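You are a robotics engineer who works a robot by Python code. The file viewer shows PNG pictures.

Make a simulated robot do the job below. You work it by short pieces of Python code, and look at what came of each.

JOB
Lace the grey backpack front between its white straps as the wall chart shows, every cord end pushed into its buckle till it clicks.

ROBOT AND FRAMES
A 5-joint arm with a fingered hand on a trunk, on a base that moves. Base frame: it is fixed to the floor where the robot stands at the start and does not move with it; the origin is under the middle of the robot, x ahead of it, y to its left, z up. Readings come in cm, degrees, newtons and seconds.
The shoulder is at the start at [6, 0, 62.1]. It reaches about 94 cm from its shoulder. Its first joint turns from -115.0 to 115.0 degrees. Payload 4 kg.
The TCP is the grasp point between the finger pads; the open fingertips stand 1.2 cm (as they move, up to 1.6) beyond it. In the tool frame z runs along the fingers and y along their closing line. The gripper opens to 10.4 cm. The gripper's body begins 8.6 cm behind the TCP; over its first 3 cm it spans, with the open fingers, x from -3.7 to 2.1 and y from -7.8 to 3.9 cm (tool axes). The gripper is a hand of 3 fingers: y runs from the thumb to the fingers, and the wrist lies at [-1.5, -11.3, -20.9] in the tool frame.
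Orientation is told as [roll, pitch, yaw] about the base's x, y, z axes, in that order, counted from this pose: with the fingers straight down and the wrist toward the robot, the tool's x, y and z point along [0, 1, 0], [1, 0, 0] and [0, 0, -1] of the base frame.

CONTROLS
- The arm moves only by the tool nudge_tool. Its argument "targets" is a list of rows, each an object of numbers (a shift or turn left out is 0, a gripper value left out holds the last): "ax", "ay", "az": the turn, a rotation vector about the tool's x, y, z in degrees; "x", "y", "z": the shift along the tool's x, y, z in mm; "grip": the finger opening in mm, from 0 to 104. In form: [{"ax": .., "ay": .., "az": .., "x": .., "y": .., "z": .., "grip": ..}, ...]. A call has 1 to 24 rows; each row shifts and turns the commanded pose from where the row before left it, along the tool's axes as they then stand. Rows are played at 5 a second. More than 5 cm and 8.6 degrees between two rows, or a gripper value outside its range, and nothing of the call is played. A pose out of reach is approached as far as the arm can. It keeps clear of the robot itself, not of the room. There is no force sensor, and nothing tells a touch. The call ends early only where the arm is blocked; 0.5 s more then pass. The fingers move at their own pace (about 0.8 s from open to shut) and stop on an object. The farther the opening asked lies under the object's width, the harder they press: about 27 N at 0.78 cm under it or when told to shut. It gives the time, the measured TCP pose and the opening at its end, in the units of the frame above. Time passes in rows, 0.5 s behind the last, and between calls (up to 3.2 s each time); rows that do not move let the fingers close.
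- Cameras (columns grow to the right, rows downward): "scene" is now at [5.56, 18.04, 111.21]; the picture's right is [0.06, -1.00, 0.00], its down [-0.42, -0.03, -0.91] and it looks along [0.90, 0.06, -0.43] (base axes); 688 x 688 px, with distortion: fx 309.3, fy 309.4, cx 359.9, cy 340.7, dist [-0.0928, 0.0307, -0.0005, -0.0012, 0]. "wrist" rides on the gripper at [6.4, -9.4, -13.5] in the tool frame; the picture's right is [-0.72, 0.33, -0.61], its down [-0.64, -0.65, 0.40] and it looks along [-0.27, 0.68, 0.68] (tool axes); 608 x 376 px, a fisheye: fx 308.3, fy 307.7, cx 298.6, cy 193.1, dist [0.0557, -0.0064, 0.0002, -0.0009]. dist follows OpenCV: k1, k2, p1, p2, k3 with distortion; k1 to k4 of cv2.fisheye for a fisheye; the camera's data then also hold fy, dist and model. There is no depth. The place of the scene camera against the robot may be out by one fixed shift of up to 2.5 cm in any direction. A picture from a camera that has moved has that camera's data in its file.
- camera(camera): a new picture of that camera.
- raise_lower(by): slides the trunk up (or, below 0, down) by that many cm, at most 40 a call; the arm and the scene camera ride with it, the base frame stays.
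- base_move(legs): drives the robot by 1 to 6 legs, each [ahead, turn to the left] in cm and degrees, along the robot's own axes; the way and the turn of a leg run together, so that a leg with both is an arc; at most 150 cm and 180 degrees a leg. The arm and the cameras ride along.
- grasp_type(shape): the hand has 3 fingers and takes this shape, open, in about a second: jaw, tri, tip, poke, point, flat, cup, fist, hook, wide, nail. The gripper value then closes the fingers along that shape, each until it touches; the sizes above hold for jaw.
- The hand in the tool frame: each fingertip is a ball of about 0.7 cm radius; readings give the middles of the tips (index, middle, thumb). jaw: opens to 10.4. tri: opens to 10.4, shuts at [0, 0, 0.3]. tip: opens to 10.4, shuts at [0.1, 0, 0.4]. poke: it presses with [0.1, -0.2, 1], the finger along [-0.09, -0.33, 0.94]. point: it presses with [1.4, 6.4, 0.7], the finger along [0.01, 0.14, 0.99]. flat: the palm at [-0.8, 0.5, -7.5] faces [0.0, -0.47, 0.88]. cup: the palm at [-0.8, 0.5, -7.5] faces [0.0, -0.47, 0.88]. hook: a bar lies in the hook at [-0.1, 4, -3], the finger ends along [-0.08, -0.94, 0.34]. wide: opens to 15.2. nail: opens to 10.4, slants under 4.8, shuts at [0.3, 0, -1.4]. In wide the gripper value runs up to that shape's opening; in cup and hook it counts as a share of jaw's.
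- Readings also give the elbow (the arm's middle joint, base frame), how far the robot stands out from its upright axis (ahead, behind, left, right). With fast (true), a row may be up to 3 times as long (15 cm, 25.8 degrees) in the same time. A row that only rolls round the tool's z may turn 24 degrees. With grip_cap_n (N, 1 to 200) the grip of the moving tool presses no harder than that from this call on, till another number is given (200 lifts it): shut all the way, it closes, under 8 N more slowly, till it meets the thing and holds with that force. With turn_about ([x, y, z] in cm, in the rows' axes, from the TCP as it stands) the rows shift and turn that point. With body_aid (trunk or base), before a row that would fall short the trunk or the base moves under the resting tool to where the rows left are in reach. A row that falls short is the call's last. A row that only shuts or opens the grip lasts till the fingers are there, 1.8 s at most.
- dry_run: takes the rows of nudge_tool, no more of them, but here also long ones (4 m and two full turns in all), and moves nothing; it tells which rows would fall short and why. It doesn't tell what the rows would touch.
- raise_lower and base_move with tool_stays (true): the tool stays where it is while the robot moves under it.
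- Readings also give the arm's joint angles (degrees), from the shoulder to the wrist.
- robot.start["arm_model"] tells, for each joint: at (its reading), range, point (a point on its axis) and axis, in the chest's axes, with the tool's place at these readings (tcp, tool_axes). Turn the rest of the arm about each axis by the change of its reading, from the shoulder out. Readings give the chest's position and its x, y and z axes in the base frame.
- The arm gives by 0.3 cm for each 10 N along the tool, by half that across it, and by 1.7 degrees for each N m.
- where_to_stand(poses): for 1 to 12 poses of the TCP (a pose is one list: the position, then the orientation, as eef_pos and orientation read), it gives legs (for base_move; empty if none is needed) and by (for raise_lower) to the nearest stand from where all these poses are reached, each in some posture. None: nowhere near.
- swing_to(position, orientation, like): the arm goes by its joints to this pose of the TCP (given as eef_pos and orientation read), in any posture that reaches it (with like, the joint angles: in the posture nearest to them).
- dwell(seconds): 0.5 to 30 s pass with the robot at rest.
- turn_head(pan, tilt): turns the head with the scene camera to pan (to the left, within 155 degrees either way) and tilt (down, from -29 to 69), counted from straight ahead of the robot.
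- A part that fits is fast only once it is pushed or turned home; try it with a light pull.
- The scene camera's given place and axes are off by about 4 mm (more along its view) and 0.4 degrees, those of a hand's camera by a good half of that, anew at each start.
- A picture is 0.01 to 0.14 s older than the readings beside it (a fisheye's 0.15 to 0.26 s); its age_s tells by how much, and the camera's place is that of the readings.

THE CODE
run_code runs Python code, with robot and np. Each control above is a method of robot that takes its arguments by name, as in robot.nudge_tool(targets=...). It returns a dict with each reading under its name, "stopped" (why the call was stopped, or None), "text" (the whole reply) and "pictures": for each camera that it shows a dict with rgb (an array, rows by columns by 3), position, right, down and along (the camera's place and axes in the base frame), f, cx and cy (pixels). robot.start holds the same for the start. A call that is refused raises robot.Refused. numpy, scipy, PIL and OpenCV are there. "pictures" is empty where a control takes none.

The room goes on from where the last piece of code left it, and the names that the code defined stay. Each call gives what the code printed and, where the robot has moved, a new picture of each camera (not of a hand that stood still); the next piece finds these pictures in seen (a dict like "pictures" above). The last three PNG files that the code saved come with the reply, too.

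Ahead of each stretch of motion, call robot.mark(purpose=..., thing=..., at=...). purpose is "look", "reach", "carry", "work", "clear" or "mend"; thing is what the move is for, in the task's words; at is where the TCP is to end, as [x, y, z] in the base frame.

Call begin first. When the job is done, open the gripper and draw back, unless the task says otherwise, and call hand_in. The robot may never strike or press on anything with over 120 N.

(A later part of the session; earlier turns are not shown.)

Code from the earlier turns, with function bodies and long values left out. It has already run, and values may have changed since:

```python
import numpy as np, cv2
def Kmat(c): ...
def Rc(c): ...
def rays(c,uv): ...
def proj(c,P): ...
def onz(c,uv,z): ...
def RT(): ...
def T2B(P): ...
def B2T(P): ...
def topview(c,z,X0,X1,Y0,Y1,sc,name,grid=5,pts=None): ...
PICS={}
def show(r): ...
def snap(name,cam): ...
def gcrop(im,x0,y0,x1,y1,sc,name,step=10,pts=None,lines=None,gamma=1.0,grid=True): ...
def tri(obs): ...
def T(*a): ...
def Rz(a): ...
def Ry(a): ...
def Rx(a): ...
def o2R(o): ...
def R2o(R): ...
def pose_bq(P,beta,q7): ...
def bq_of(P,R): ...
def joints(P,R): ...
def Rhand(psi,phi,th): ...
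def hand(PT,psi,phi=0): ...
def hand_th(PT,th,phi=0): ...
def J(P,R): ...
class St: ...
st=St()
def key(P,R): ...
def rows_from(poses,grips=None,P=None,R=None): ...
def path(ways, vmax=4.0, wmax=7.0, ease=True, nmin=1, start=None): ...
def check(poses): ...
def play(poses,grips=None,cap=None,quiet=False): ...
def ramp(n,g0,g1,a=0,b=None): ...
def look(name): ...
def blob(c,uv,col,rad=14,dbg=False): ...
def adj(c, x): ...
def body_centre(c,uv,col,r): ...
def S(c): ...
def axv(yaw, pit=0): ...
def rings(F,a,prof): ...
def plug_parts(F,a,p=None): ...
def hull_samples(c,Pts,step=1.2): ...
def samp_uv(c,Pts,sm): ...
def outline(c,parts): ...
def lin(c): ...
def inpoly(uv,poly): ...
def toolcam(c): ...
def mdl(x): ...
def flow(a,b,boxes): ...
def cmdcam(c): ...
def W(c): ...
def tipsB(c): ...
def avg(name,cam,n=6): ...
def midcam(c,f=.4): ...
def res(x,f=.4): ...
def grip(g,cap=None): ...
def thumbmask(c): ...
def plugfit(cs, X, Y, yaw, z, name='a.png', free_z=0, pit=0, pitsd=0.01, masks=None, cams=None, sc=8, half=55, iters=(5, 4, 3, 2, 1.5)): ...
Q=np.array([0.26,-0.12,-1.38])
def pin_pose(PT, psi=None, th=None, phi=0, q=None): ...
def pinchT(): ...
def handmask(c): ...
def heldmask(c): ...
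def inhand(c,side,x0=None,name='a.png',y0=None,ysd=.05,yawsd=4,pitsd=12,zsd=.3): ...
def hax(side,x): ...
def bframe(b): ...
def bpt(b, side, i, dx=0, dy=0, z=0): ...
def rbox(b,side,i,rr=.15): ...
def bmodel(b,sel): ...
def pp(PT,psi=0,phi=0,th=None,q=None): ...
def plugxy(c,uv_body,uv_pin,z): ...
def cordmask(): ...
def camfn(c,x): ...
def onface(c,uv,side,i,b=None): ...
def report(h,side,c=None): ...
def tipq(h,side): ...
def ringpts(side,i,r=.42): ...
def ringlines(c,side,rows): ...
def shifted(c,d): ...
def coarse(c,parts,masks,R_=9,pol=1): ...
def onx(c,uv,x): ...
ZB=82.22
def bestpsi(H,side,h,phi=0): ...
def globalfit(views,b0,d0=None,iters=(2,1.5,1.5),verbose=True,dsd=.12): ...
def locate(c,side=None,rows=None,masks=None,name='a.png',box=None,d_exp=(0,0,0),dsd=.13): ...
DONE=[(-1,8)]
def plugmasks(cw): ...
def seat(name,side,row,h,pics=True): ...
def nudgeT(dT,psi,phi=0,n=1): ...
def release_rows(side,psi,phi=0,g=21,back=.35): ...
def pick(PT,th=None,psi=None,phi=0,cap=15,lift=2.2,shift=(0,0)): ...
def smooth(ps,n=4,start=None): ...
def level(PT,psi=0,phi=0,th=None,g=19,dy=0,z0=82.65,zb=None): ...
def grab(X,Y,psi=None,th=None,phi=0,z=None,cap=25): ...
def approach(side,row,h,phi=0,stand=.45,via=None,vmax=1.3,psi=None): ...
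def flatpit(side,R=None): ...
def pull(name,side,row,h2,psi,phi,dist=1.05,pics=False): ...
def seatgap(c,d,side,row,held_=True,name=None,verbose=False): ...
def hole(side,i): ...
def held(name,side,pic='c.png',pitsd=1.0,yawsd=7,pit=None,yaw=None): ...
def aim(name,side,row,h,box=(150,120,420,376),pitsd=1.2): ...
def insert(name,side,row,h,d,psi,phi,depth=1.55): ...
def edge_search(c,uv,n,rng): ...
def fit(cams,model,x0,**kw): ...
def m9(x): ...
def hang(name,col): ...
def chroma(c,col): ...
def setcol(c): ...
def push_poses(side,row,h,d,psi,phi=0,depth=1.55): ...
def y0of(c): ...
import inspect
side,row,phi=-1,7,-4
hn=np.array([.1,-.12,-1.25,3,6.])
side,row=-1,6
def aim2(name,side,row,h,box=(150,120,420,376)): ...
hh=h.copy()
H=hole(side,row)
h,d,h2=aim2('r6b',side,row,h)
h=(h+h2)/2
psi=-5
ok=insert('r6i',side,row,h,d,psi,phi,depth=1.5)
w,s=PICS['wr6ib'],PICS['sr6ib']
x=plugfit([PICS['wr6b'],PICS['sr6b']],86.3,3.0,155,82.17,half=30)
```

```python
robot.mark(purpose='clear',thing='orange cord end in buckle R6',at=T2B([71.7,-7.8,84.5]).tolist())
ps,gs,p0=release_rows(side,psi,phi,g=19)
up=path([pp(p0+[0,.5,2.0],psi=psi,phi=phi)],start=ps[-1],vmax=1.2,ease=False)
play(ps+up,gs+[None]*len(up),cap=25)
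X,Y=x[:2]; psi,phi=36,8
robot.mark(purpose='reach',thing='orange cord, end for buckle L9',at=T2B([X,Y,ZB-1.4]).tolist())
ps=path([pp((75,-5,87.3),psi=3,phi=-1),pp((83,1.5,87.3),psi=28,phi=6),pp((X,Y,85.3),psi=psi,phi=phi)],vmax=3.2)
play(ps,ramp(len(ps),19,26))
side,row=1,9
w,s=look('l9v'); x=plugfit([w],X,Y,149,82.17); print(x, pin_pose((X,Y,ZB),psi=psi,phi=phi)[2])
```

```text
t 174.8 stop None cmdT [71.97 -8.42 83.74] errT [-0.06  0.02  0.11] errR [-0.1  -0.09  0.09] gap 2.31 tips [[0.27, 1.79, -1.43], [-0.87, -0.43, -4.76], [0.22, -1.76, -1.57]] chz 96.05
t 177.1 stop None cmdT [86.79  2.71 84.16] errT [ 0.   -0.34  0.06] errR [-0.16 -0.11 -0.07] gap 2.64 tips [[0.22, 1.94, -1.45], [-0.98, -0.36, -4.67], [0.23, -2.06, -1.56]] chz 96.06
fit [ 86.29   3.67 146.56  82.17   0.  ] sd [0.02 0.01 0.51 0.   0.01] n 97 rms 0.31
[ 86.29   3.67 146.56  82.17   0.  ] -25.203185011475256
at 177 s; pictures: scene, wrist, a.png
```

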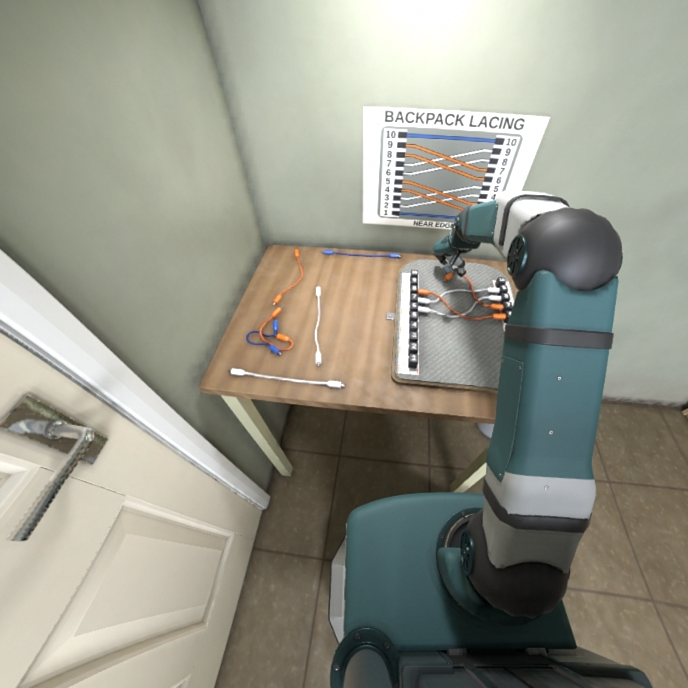

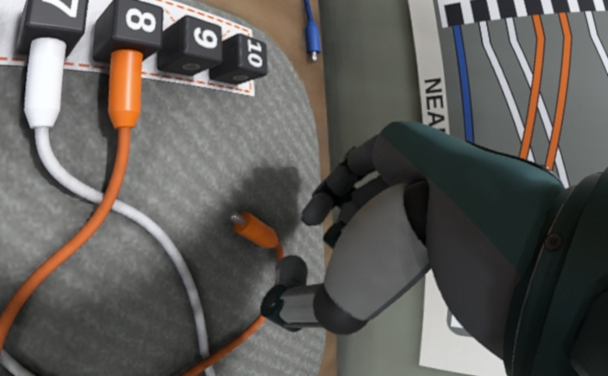

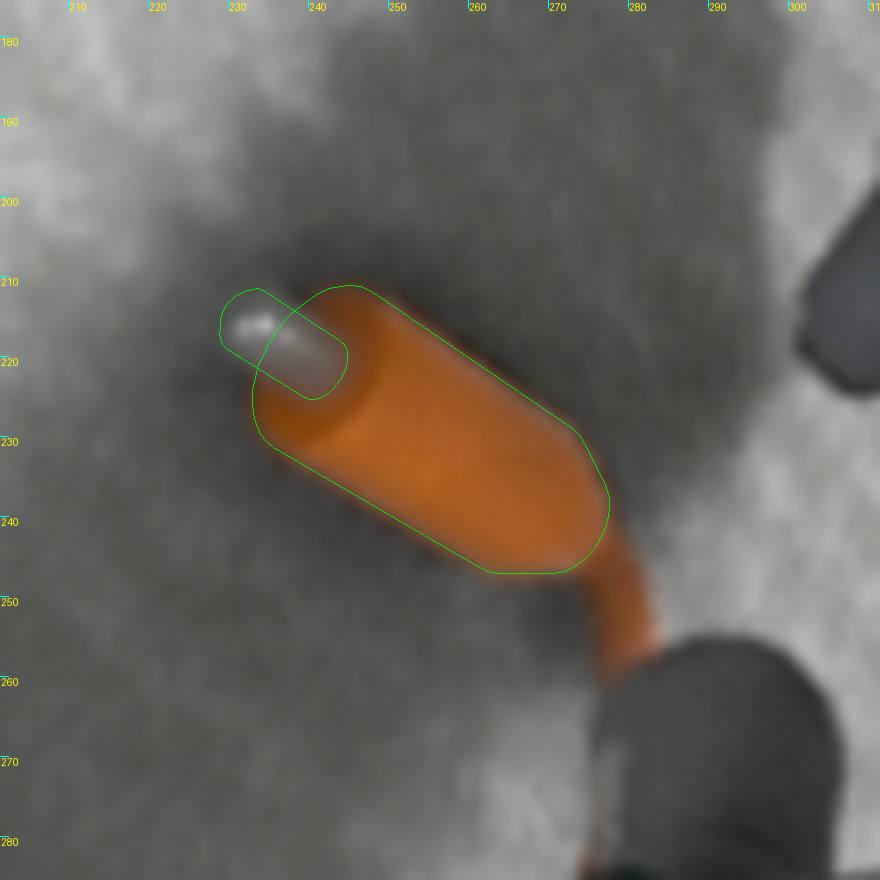

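```python
X,Y=86.3,3.55
ps=path([pp((X,Y,ZB+.02),psi=psi,phi=phi)],vmax=1.6)
play(ps+[ps[-1],ps[-1]],[None]*len(ps)+[0,0],cap=15)
robot.mark(purpose='carry',thing='orange cord, end for buckle L9',at=T2B([83.5,7.6,81]).tolist())
psi,phi=4,5
ps=path([pp((86.1,4.2,83.1),psi=32,phi=8),pp((84.2,7.2,83.3),psi=10,phi=5),pp((83.8,7.5,82.7),psi=psi,phi=phi)],vmax=1.5,wmax=7)
e=pp((83.8,7.6,ZB+.15),psi=psi,phi=phi); f=pp((83.8,7.6,ZB),psi=psi,phi=phi)
play(ps+[e,f,f],[None]*len(ps)+[19,19,19])
w,s=look('l9l'); x=plugfit([w],83.8,7.6,95,82.17); print(x, pin_pose((83.8,7.6,ZB),psi=psi,phi=phi)[2])
hn=np.array([.27,-.1,-1.35,-4,0.])
for pit in (-8,-4,0,4,8):
    hn[4]=pit; ps_,e=bestpsi(hole(1,9),1,hn,13); print(pit,ps_,e, pin_pose(hole(1,9),psi=ps_,phi=13,q=tipq(hn,1))[2])
```

```text
t 180.2 stop None cmdT [86.75  2.86 81.09] errT [ 0.14 -0.01  0.75] errR [ 0.42 -0.8  -0.38] gap 0.55 tips [[0.73, 0.71, -1.28], [-0.93, -0.34, -5.41], [0.32, -1.46, -1.4]] chz 95.98
t 182.9 stop None cmdT [83.82  7.33 80.84] errT [-0.08 -0.09  0.24] errR [-0.04 -0.2  -0.2 ] gap 1.55 tips [[0.48, 1.24, -1.51], [-0.87, -0.21, -5.94], [0.47, -1.83, -1.53]] chz 95.98
fit [83.53  7.6  89.92 82.17  0.  ] sd [0.01 0.02 0.56 0.   0.01] n 81 rms 0.31
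[83.53  7.6  89.92 82.17  0.  ] -0.5444705786944566
-8 2.6374359753724215 10.811503129962988 1.2752445078937988
-4 0.6748727411099081 7.5846966576239625 2.2214886714035247
0 -1.3071146080644285 4.354232874094484 3.188182532636177
4 -3.243179943331416 1.125654113920825 4.1459410004933375
8 -5.204558613271837 2.0955339768426664 5.1330914036854205
at 183 s; pictures: scene, wrist, a.png
```

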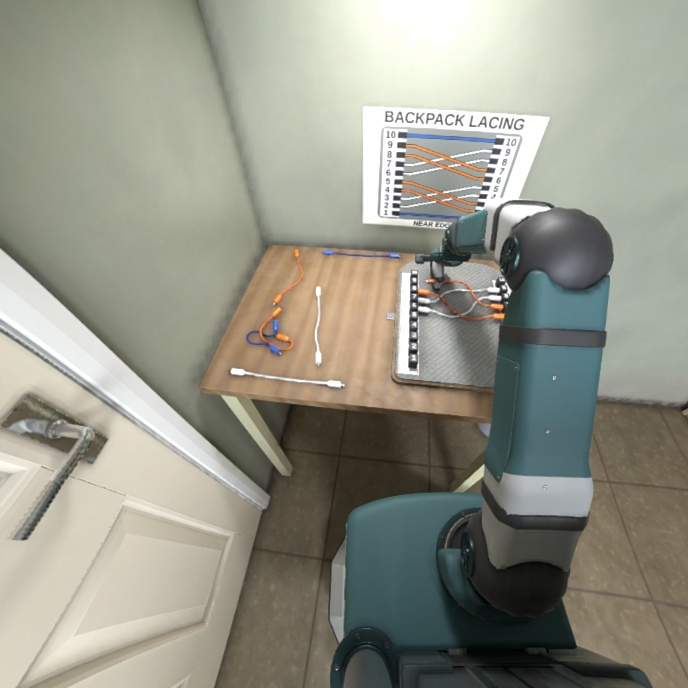

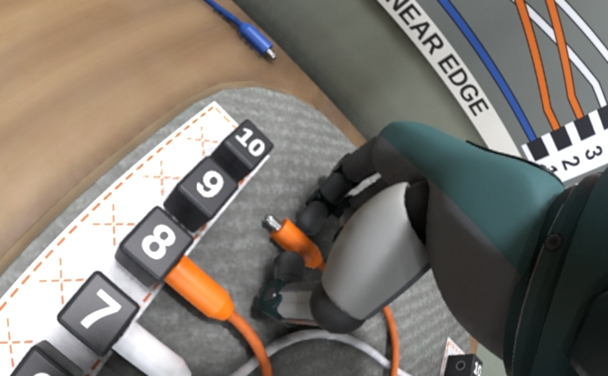

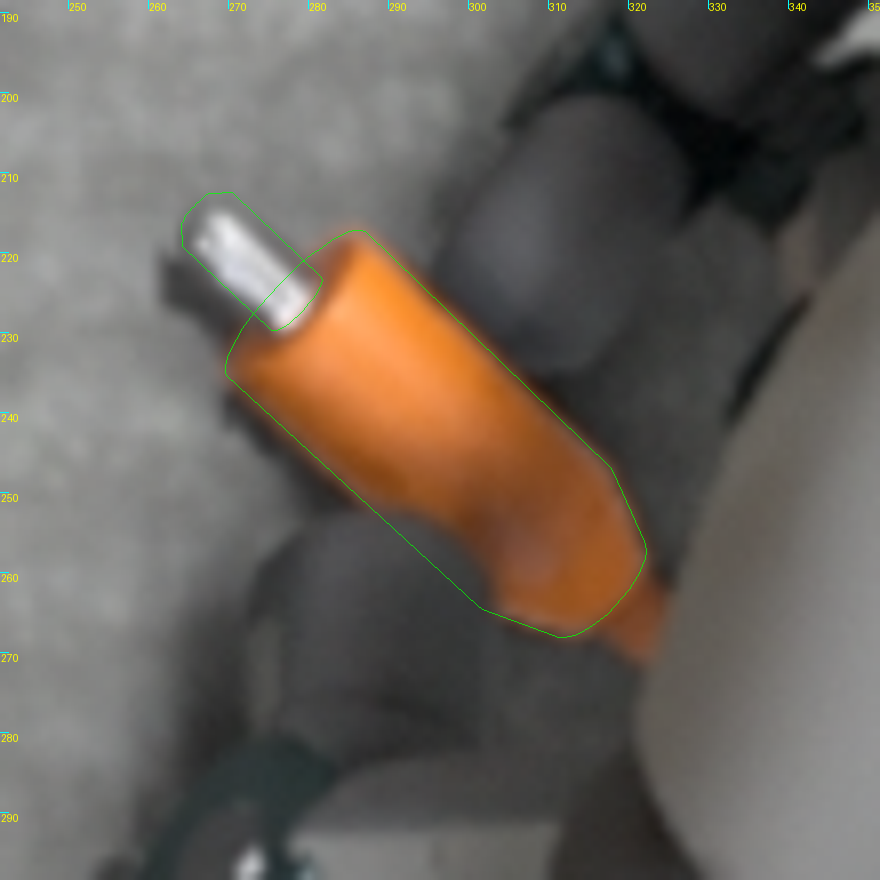

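```python
psi=-2.5
robot.mark(purpose='reach',thing='orange cord, end for buckle L9',at=T2B([83.7,7.5,80.9]).tolist())
ps=path([pp((83.68,7.5,ZB+.03),psi=psi,phi=3)],vmax=1.6)
play(ps+[ps[-1],ps[-1]],[None]*len(ps)+[0,0],cap=25)
h=held('l9h',side); print(h,st.pit)
```

```text
t 185.1 stop None cmdT [83.72  7.33 80.85] errT [-0.02 -0.08  0.23] errR [ 0.09 -0.1  -0.2 ] gap 0.55 tips [[0.34, 0.78, -1.43], [-0.84, -0.4, -5.36], [0.28, -1.18, -1.65]] chz 96.04
fit [ 0.26 -0.05 -1.22 -7.14  3.37] sd [0.03 0.04 0.05 0.87 0.93] n 90 rms 0.27
centre [83.74  7.51 82.09] yaw 94.6 pitch 0.7 tip [83.55  9.91 82.12]
[ 0.26 -0.05 -1.22 -7.14  3.37] 3.704933746678381
at 185 s; pictures: scene, wrist, c.png
```

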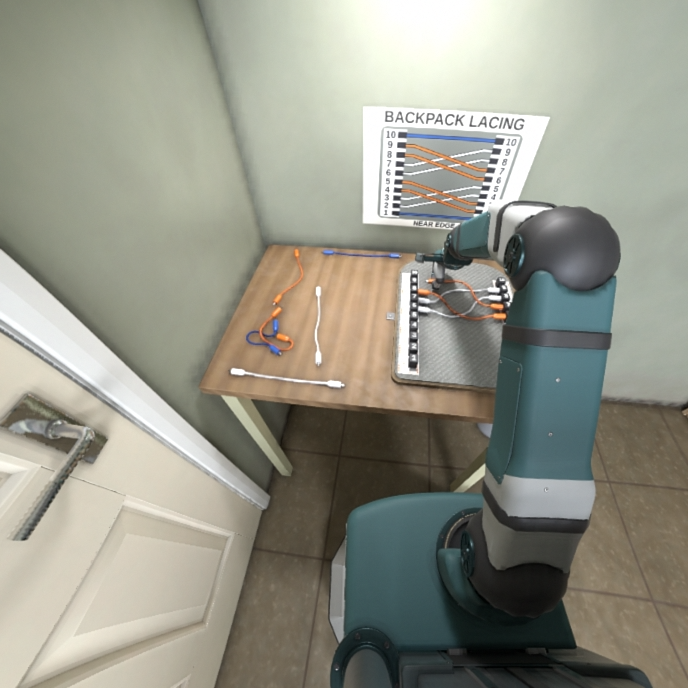

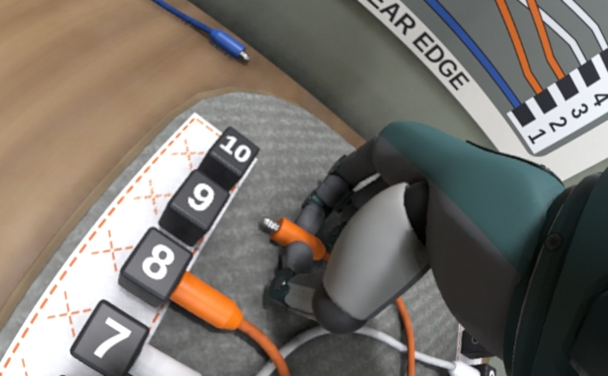

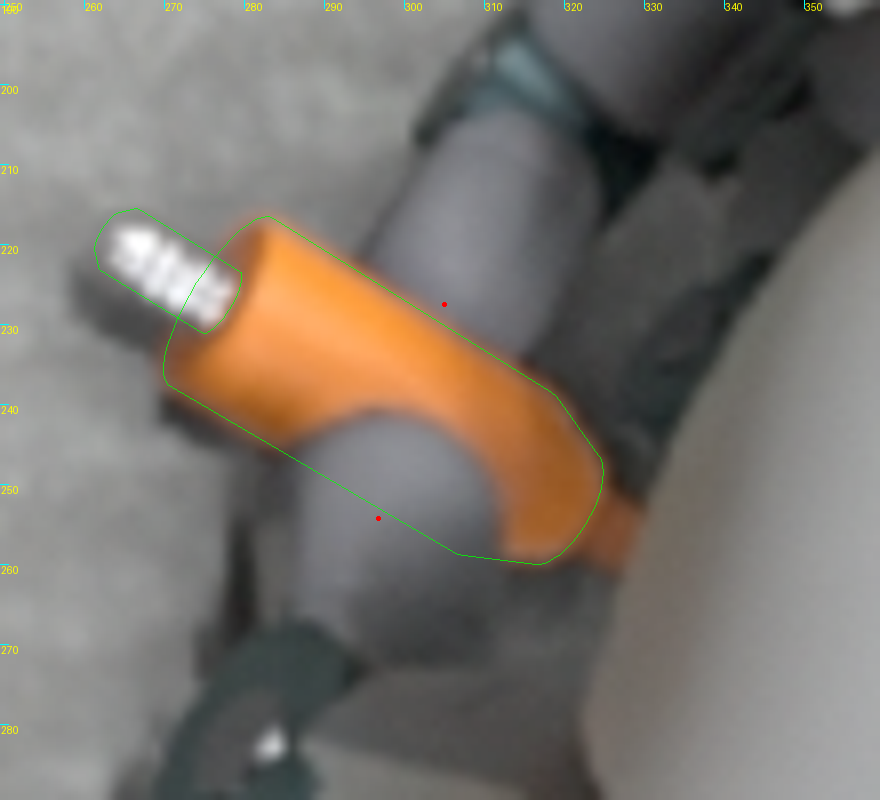

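```python
phi=13; H=hole(side,row)
robot.mark(purpose='carry',thing='orange cord, end for buckle L9',at=T2B(H+[0,-2.8,-1.3]).tolist())
hh=h.copy(); hh[3]=-6
psi,e=bestpsi(H,side,hh,phi); q=tipq(hh,side); print(psi,e)
play(path([pp(H+[1.5,-1.9,.2],psi=psi,phi=9,q=q),pp(H+[0,-.95,.2],psi=psi,phi=phi,q=q),pp(H+[0,-.5,.1],psi=psi,phi=phi,q=q)],vmax=1.3,wmax=5))
h,d,h2=aim2('l9b',side,row,h,box=(150,120,400,376))
```

```text
-4.2626326902164315 2.8145831799732997
t 186.5 stop None cmdT [81.12  9.11 81.84] errT [-0.01 -0.15  0.15] errR [ 0.07 -0.11 -0.15] gap 0.52 tips [[0.29, 0.81, -1.37], [-0.77, -0.31, -5.77], [0.28, -1.18, -1.65]] chz 96.04
fit [ 0.27 -0.1  -1.22 -6.71  2.61] sd [0.03 0.04 0.05 0.92 1.08] n 90 rms 0.26
offset [ 0.09 -0.22 -0.07] sd [0.01 0.   0.02] n 461 rms 0.21
tip-hole [ 0.02 -0.72  0.07] yaw err 1.9 pitch 3.2
fit [ 0.26 -0.09 -1.22 -7.13  2.06] sd [0.05 0.08 0.1  2.02 2.82] n 90 rms 0.26
free-fit tip minus fit tip [-0.01 -0.01  0.02]
at 187 s; pictures: scene, wrist, b.png, a.png
```

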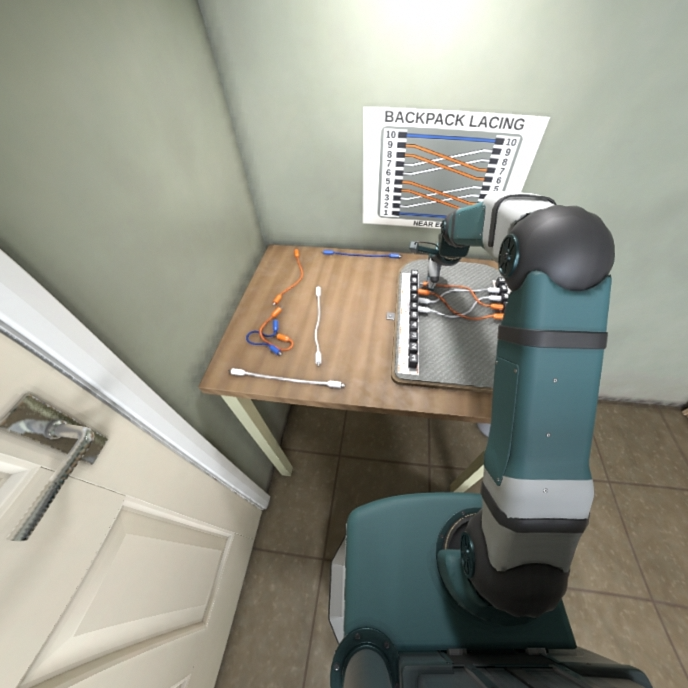

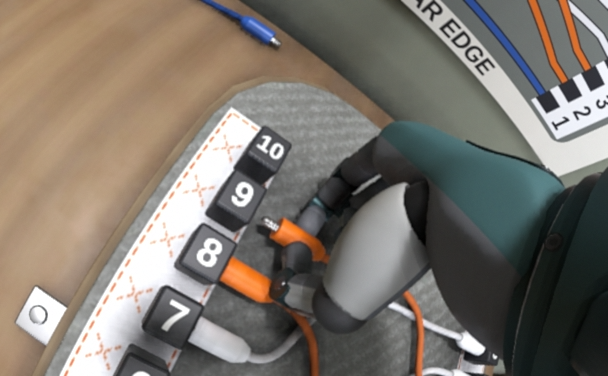

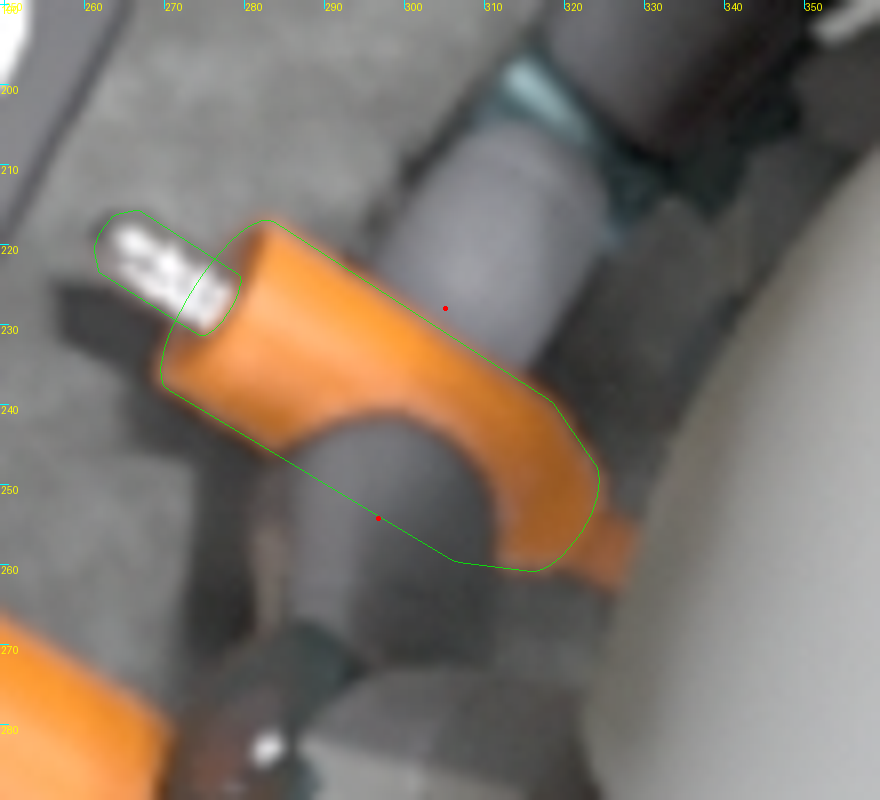

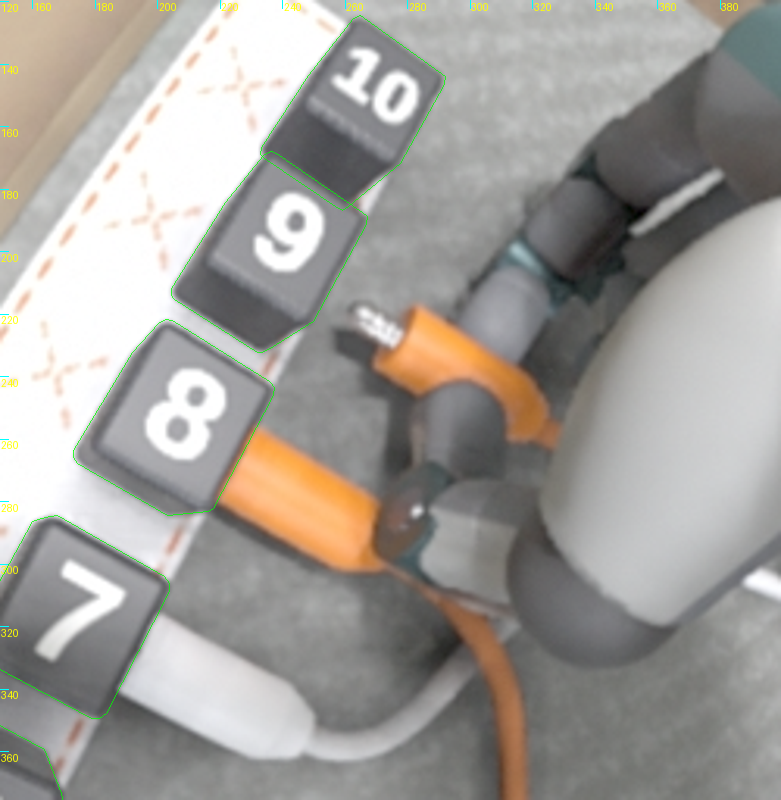

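```python
robot.mark(purpose='work',thing='orange cord end into buckle L9',at=T2B(H+[0,-1.5,-1.3]).tolist())
ok=insert('l9i',side,row,h,d,psi,phi,depth=1.55); print(ok)
```

```text
t 188.4 stop None cmdT [81.02 11.18 81.86] errT [ 0.07 -0.34  0.19] errR [ 0.13  0.19 -0.36] gap 0.51 tips [[0.23, 0.89, -1.3], [-0.77, -0.31, -5.77], [-0.02, -1.19, -1.6]] chz 96.06
offset [ 0.13 -0.35 -0.05] sd [0.01 0.01 0.02] n 435 rms 0.26
pushed: gap [0.   0.05 0.02]
t 189.5 stop None cmdT [81.02 10.12 81.86] errT [0.04 0.12 0.13] errR [-0.   -0.2  -0.04] gap 0.67 tips [[0.37, 0.94, -1.34], [-0.82, -0.23, -5.9], [0.45, -1.33, -1.53]] chz 96.04
offset [ 0.05  0.36 -0.07] sd [0.01 0.01 0.02] n 445 rms 0.18
pulled: gap [ 0.05 -0.06 -0.03] hand held back by 0.36
True
at 189 s; pictures: scene, wrist, a.png, b.png
```

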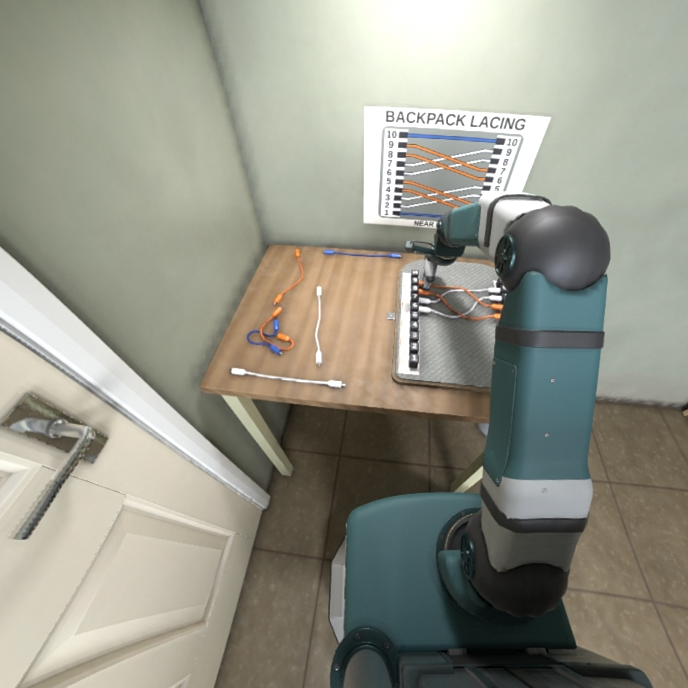

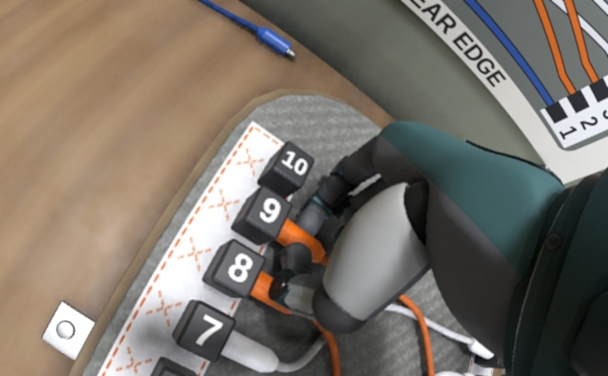

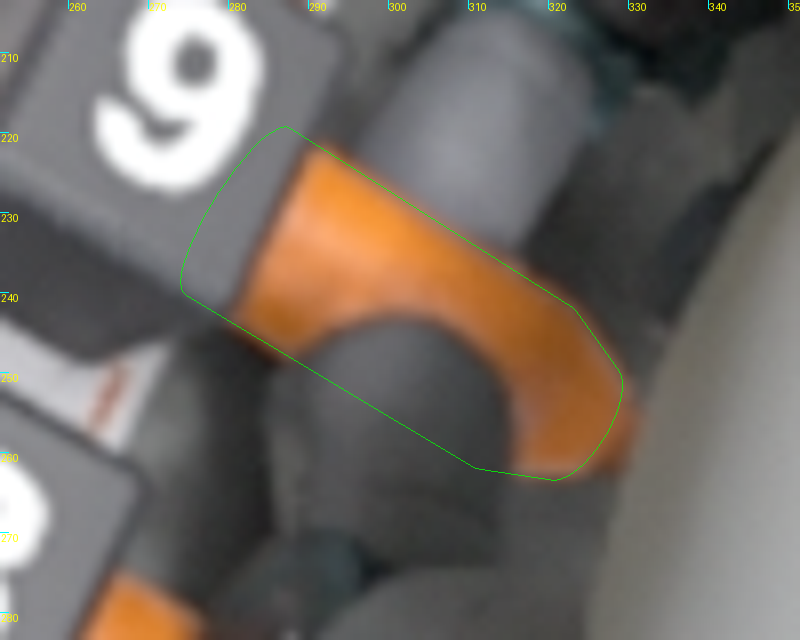

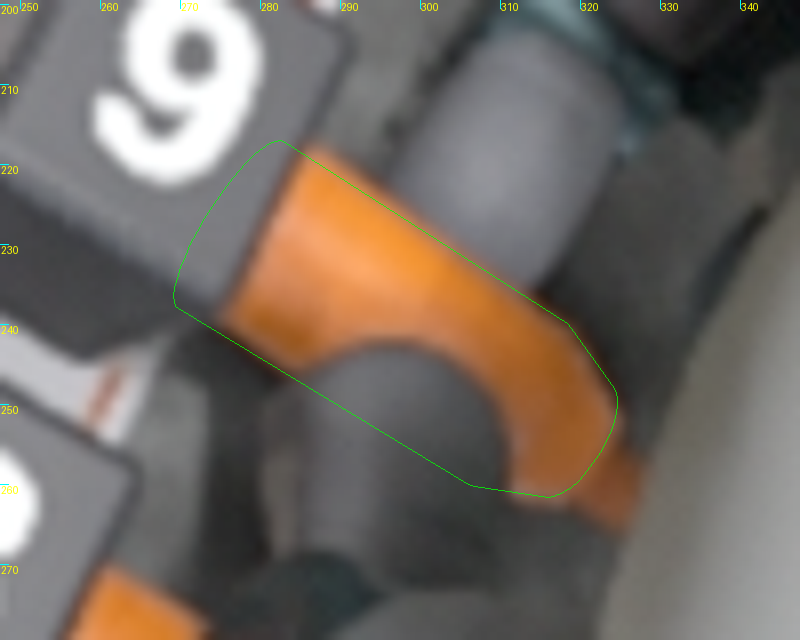

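```python
DONE.append((1,9)); setcol('b')
w,s=PICS['wl9ib'],PICS['sl9ib']
x=plugfit([PICS['wl9b'],PICS['wl9l'],PICS['sl9b']],96.3,19.1,-88,80.55,half=30); print(x)
gcrop(PICS['wr0']['rgb'],80,10,200,110,7,'b.png')
gcrop(PICS['wr6ib']['rgb'],360,10,480,110,7,'c.png')
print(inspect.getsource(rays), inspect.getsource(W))
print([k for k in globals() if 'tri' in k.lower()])
```

```text
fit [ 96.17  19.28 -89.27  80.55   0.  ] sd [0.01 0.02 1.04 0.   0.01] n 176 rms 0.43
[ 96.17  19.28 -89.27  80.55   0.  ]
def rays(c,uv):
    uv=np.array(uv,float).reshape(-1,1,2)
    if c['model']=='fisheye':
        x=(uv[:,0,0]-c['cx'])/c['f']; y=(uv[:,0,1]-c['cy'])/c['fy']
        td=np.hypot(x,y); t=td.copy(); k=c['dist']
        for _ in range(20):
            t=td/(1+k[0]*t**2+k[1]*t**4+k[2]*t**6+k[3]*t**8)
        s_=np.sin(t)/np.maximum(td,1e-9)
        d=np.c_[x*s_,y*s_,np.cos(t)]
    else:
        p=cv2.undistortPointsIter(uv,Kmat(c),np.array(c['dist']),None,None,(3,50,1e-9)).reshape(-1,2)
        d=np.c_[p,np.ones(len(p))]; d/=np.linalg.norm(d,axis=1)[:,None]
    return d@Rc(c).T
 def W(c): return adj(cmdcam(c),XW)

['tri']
at 189 s; pictures: a.png, b.png, c.png
```

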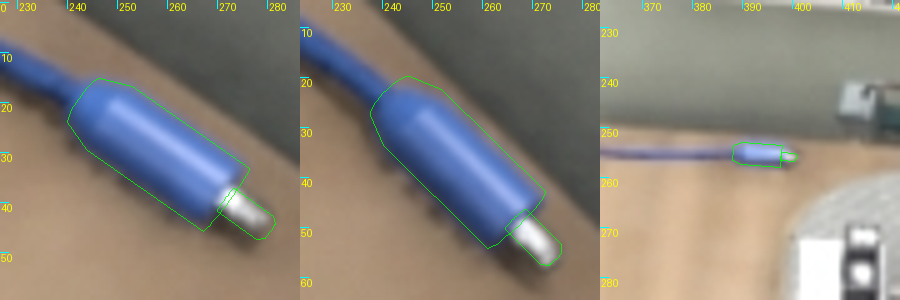

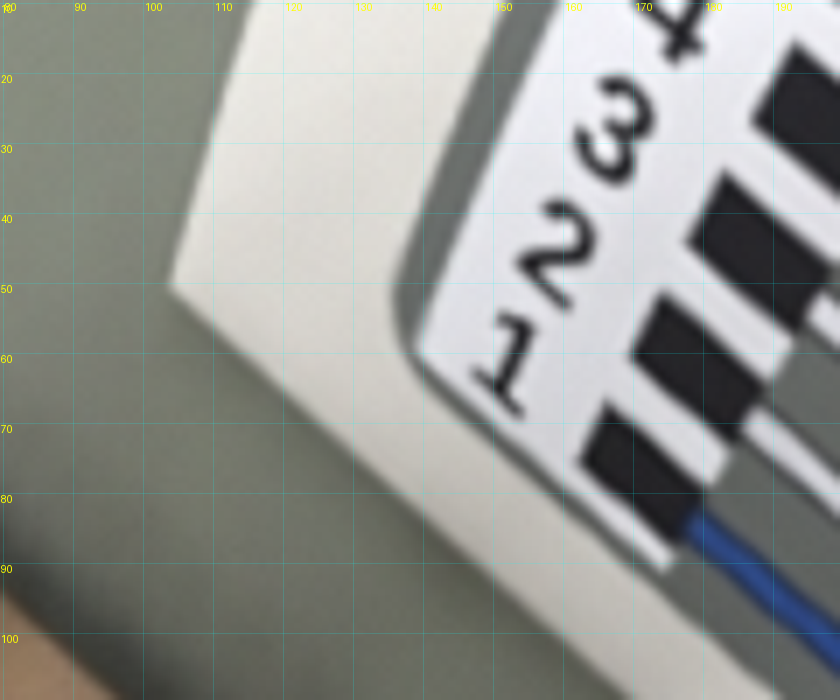

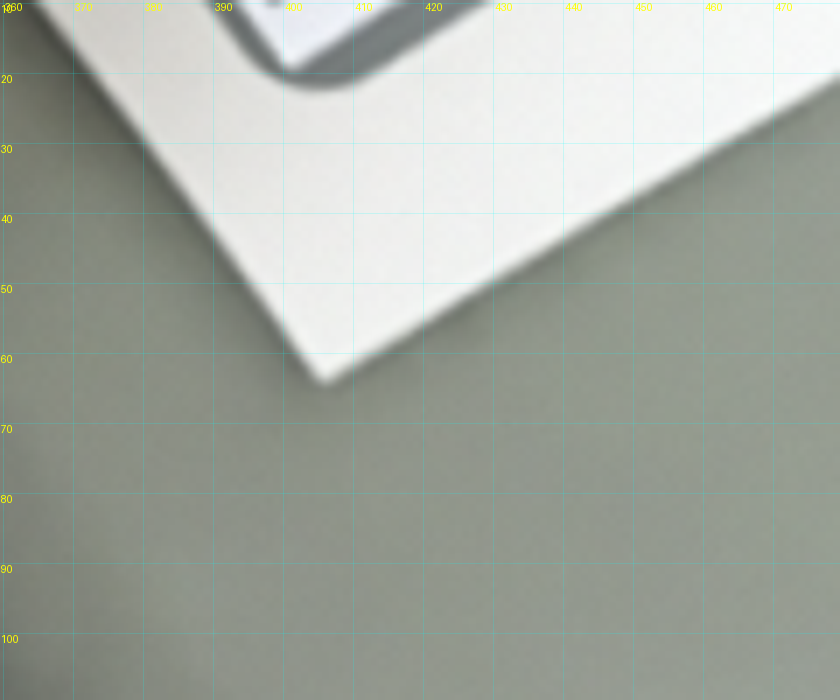

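```python
def tri2(obs):
    A=np.zeros((3,3)); b=np.zeros(3)
    for c,uv in obs:
        d=rays(c,uv)[0]; M=np.eye(3)-np.outer(d,d); A+=M; b+=M@c['position']
    p=np.linalg.solve(A,b); return B2T(p),[np.round(proj(c,p)[0]-uv,1) for c,uv in obs]
s=PICS['sr6ib']; gcrop(s['rgb'],350,200,540,260,5,'b.png')
gcrop(PICS['wl9ib']['rgb'],520,120,608,200,7,'c.png')
gcrop(PICS['wl9l']['rgb'],500,140,608,220,7,'a.png')
for nm,uv in (('wl9ib',[(240,0),(300,52),(380,120)]),):
    print(B2T(onz(W(PICS[nm]),uv,79.9)))
```

```text
[[99.16 23.74 79.9 ]
 [97.96 16.24 79.9 ]
 [97.47  6.41 79.9 ]]
at 189 s; pictures: b.png, c.png, a.png
```

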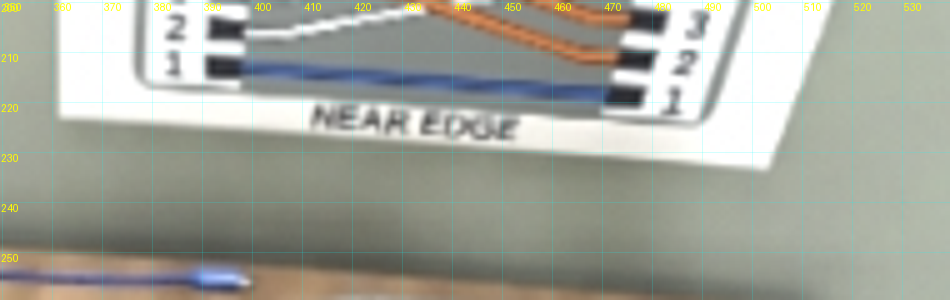

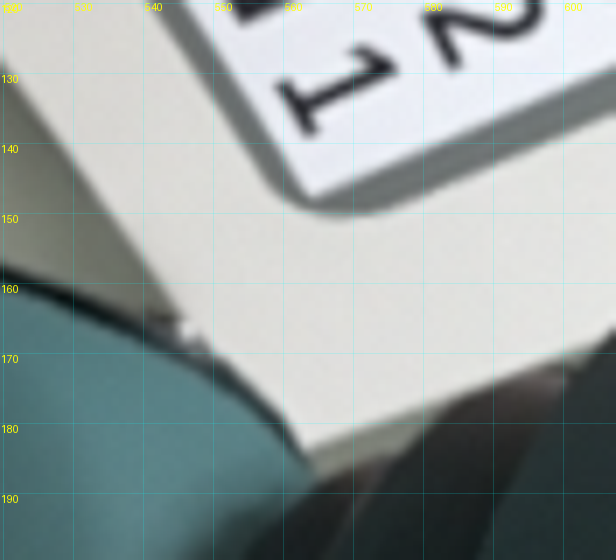

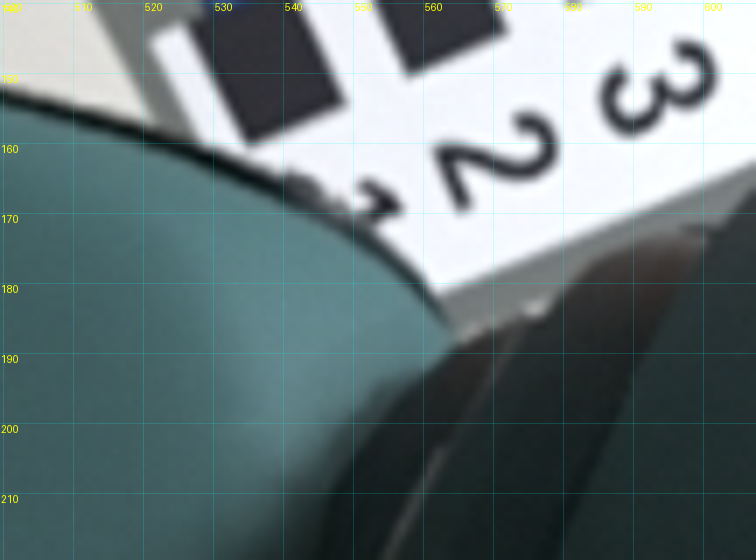

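```python
s=PICS['sr6ib']
print(tri2([(W(PICS['wr0']),(103.3,50.5)),(S(s),(361.3,223))]))
print(tri2([(W(PICS['wr6ib']),(405.7,64.7)),(S(s),(503.2,233.5))]))
print(tri2([(W(PICS['wr6ib']),(401,19.8)),(W(PICS['wl9ib']),(564,148.2))]))
w=PICS['wl9v']; t=toolcam(w)
# grid in the tool plane x=0.2
L=[]
for y in np.arange(-6,7,1.): L.append((proj(t,np.array([[.2,y,z] for z in np.arange(-10,1.1,.5)])),(0,255,0,200) if y%2==0 else (0,255,0,70)))
for z in np.arange(-10,1,1.): L.append((proj(t,np.array([[.2,y,z] for y in np.arange(-6,6.1,.5)])),(255,255,0,200) if z%2==0 else (255,255,0,70)))
gcrop(w['rgb'],240,90,520,360,3.4,'a.png',grid=False,gamma=.55,lines=L,pts=proj(t,np.array([[.2,0,0],[.2,4,-4],[.2,4,-8],[.2,-4,-4]])))
```

```text
(array([99.63, 29.25, 89.05]), [array([-0. ,  0.3]), array([-0.1, -0.1])])
(array([100.48, -13.04,  88.5 ]), [array([0.4, 0.6]), array([-0.3, -0.1])])
(array([99.37, -7.68, 91.59]), [array([ 2.3, -0.9]), array([-2.7,  0.7])])
at 189 s; pictures: a.png
```

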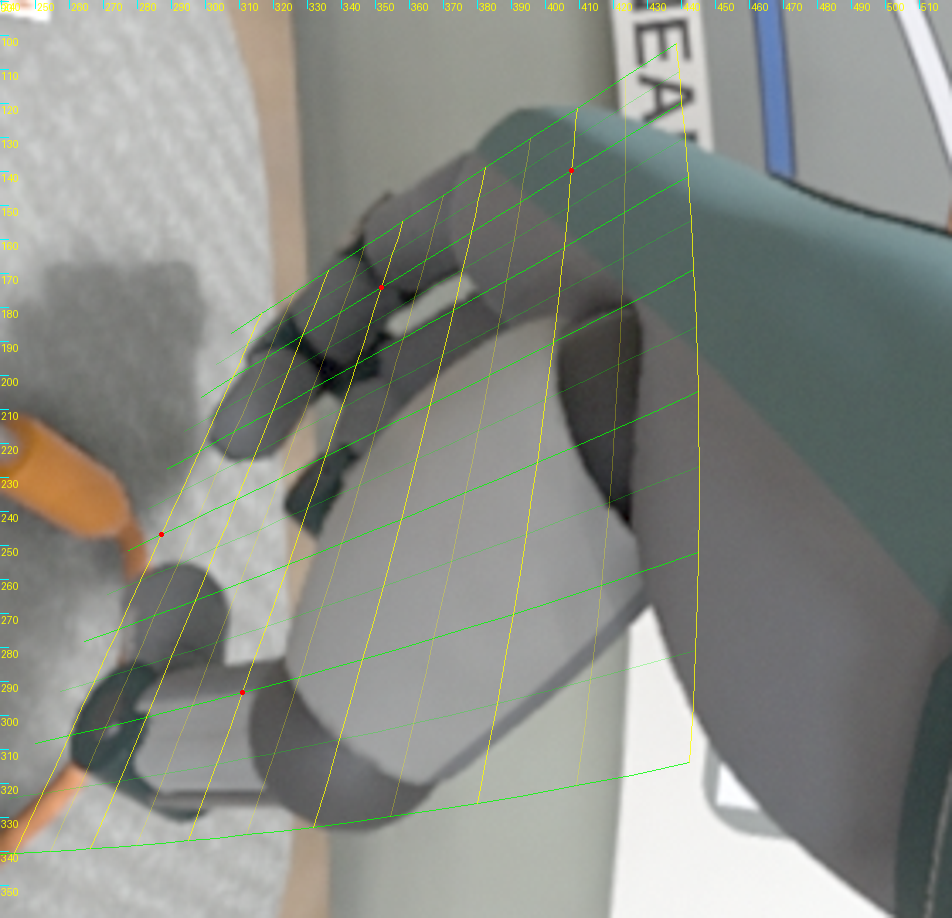

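```python
s=PICS['sl9ib']
xl=plugfit([PICS['wr0'],PICS['sr6ib']],95.6,39.5,90,80.55,half=30); print(xl)
qi=np.array([.3,5.9,.3])
for th in (0,3,6):
    P,R,o=pin_pose((97.2,39.9,80.7),th=th,phi=1,q=qi); print(th,o,B2T(P),B2T(P+R@[0,-6,.2]),J(P,R))
print(Q)
```

```text
fit [95.56 39.64 91.41 80.55 -0.  ] sd [0.02 0.06 1.74 0.   0.01] n 66 rms 0.26
[95.56 39.64 91.41 80.55 -0.  ]
0 24.707713165889558 [91.97 37.16 81.1 ] [86.52 34.65 81.01] [-18.    72.09  25.08  46.84  -0.    -0.  ]
3 20.703450401114704 [91.8  37.52 81.09] [86.18 35.41 80.99] [-18.06  70.97  27.45  45.48   5.09  -0.  ]
6 16.75969884641063 [91.65 37.88 81.07] [85.9  36.17 80.98] [-18.14  69.65  30.3   43.64  10.14   0.  ]
[ 0.26 -0.12 -1.38]
at 189 s; pictures: a.png
```

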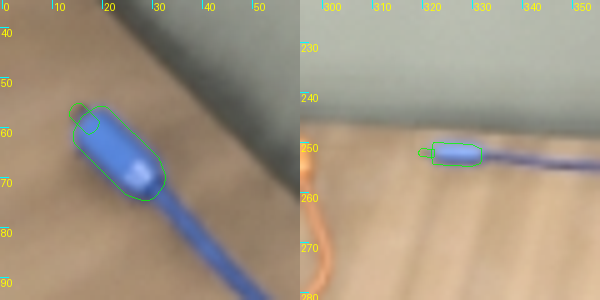

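```python
robot.mark(purpose='clear',thing='orange cord end in buckle L9',at=T2B([81.3,10,84.5]).tolist())
ps,gs,p0=release_rows(side,psi,phi,g=19)
up=path([pp(p0+[.2,-.3,2.2],psi=psi,phi=phi)],start=ps[-1],vmax=1.2,ease=False)
play(ps+up,gs+[None]*len(up),cap=25)
qi=np.array([.3,5.2,.3]); psi,phi=20.5,1
robot.mark(purpose='reach',thing='blue cord, end for buckle L10',at=T2B([92.4,37.8,81.1]).tolist())
ps=path([pp((83,14,89),psi=0,phi=10),pp((90,31,89),psi=15,phi=3),pp((97.2,39.9,83.6),psi=psi,phi=phi,q=qi)],vmax=4)
play(ps,ramp(len(ps),19,90,a=3))
w,s=look('bav'); print(B2T(st.P+st.R@w['tips'][0]),B2T(st.P+st.R@w['tips'][2]))
x=plugfit([w],95.56,39.64,91,80.55); print(x)
```

```text
t 191.0 stop None cmdT [81.22 10.17 84.06] errT [-0.01  0.05  0.06] errR [ 0.1   0.09 -0.36] gap 2.01 tips [[0.16, 1.67, -1.35], [-0.8, -0.44, -4.75], [0.2, -1.74, -1.52]] chz 96.03
OUT OF REACH
Traceback (most recent call last):
  File "code119", line 8, in <module>
    play(ps,ramp(len(ps),19,90,a=3))
    ~~~~^^^^^^^^^^^^^^^^^^^^^^^^^^^^
  File "code10", line 3, in play
    if not check(poses): raise RuntimeError('limits')
                         ^^^^^^^^^^^^^^^^^^^^^^^^^^^^
RuntimeError: limits
at 191 s; pictures: scene, wrist
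```

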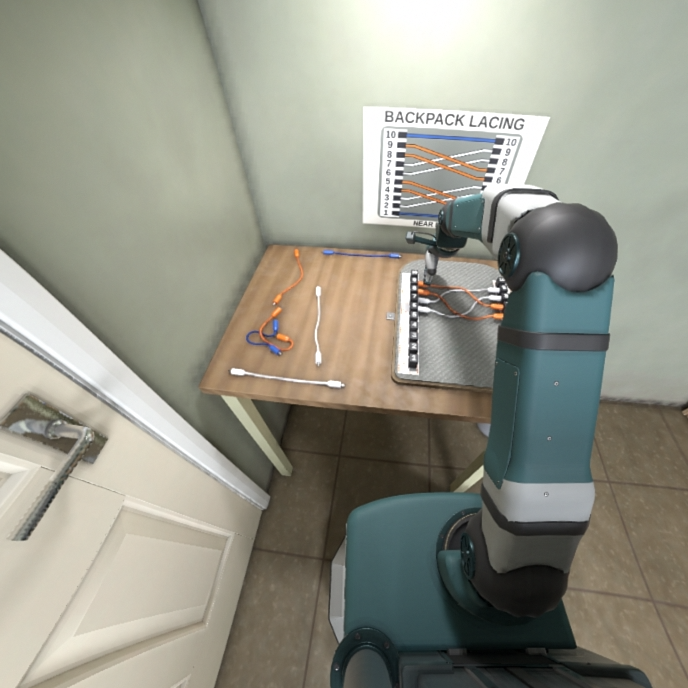

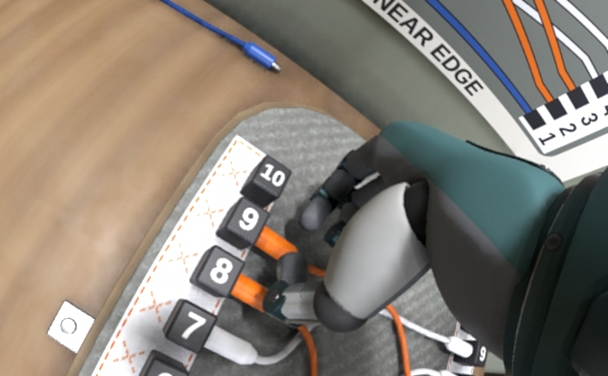

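```python
for yy in (5.2,5.9):
  for ph in (1,0,-1,-2,-3):
    out=[]
    for z in (80.7,82.8):
        P,R,o=pin_pose((97.1,39.9,z),th=3,phi=ph,q=np.array([.3,yy,.3])); j=J(P,R); out.append(None if j is None else round(j[2],1))
    print(yy,ph,round(o,1),out)
for ph in (0,-2,-4):
    out=[]
    for z in (80.58,83):
        P,R,o=pin_pose((92.7,39.3,z),th=3,phi=ph); j=J(P,R); out.append(None if j is None else round(j[2],1))
    print(ph,o,out)
print(robot.start['arm_model'])
```

```text
5.2 1 20.7 [np.float64(12.8), None]
5.2 0 20.8 [np.float64(24.5), np.float64(20.7)]
5.2 -1 20.9 [np.float64(29.5), np.float64(27.1)]
5.2 -2 21.0 [np.float64(33.2), np.float64(31.4)]
5.2 -3 21.0 [np.float64(36.4), np.float64(34.9)]
5.9 1 20.7 [np.float64(28.5), np.float64(25.8)]
5.9 0 20.8 [np.float64(32.6), np.float64(30.5)]
5.9 -1 20.9 [np.float64(35.9), np.float64(34.3)]
5.9 -2 21.0 [np.float64(38.8), np.float64(37.4)]
5.9 -3 21.1 [np.float64(41.4), np.float64(40.2)]
0 21.53384641367844 [None, None]
-2 21.713566810776534 [np.float64(18.5), None]
-4 21.874102177399767 [np.float64(29.4), np.float64(27.6)]
{'at': [-69.35, -17.76, 0.0, 63.73, 0.0, 97.03, 0.5], 'range': [[-112.0, 112.0], [-18.0, 155.0], [0.0, 0.0], [2.0, 147.0], [0.0, 0.0], [-115.0, 115.0], [-172.0, 172.0]], 'point': [[6.0, -0.01, -9.99], [6.0, -0.01, 0.01], [4.91, -2.91, 9.7], [3.61, -6.37, 33.47], [5.57, -1.16, 44.04], [11.68, 15.06, 60.8], [13.17, 19.0, 55.21]], 'axis': [[0.0, 0.0001, -1.0], [-0.9358, 0.3526, 0.0001], [0.0, 0.0, 0.0], [-0.9358, 0.3526, 0.0001], [0.0, 0.0, 0.0], [-0.9358, 0.3526, 0.0001], [0.2122, 0.5633, -0.7985]], 'slides': [False, False, False, False, False, False, False], 'tcp': [14.24, 26.23, 39.89], 'tool_axes': [[-0.9333, 0.3591, 0.0053], [0.3591, 0.9333, 0.0001], [-0.0049, 0.002, -1.0]]}
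at 191 s; pictures: none, as the robot has not moved
```

```python
qi=np.array([.3,5.9,.3]); psi,phi=20.8,0
robot.mark(purpose='reach',thing='blue cord, end for buckle L10',at=T2B([91.7,37.5,81.1]).tolist())
ps=path([pp((83,14,89),psi=0,phi=9),pp((88.5,30,88.5),psi=14,phi=2),pp((97.1,39.9,83.0),psi=psi,phi=phi,q=qi)],vmax=4)
play(ps,ramp(len(ps),19,104,a=3,b=len(ps)-1))
w,s=look('bav'); print(B2T(st.P+st.R@w['tips'][0]),B2T(st.P+st.R@w['tips'][2]))
x=plugfit([w],95.56,39.64,91,80.55,masks=[[]]); print(x)
```

```text
t 193.3 stop None cmdT [91.7  37.51 83.28] errT [0.01 0.04 0.16] errR [ 0.1   0.25 -0.3 ] gap 10.11 tips [[0.07, 5.67, 0.28], [-0.9, -0.37, -4.59], [0.05, -6.06, 0.12]] chz 96.04
[96.97 39.6  83.01] [86.01 35.41 83.17]
fit [95.67 39.74 91.74 80.55  0.  ] sd [0.01 0.02 0.74 0.   0.01] n 89 rms 0.25
[95.67 39.74 91.74 80.55  0.  ]
at 193 s; pictures: scene, wrist, a.png
```

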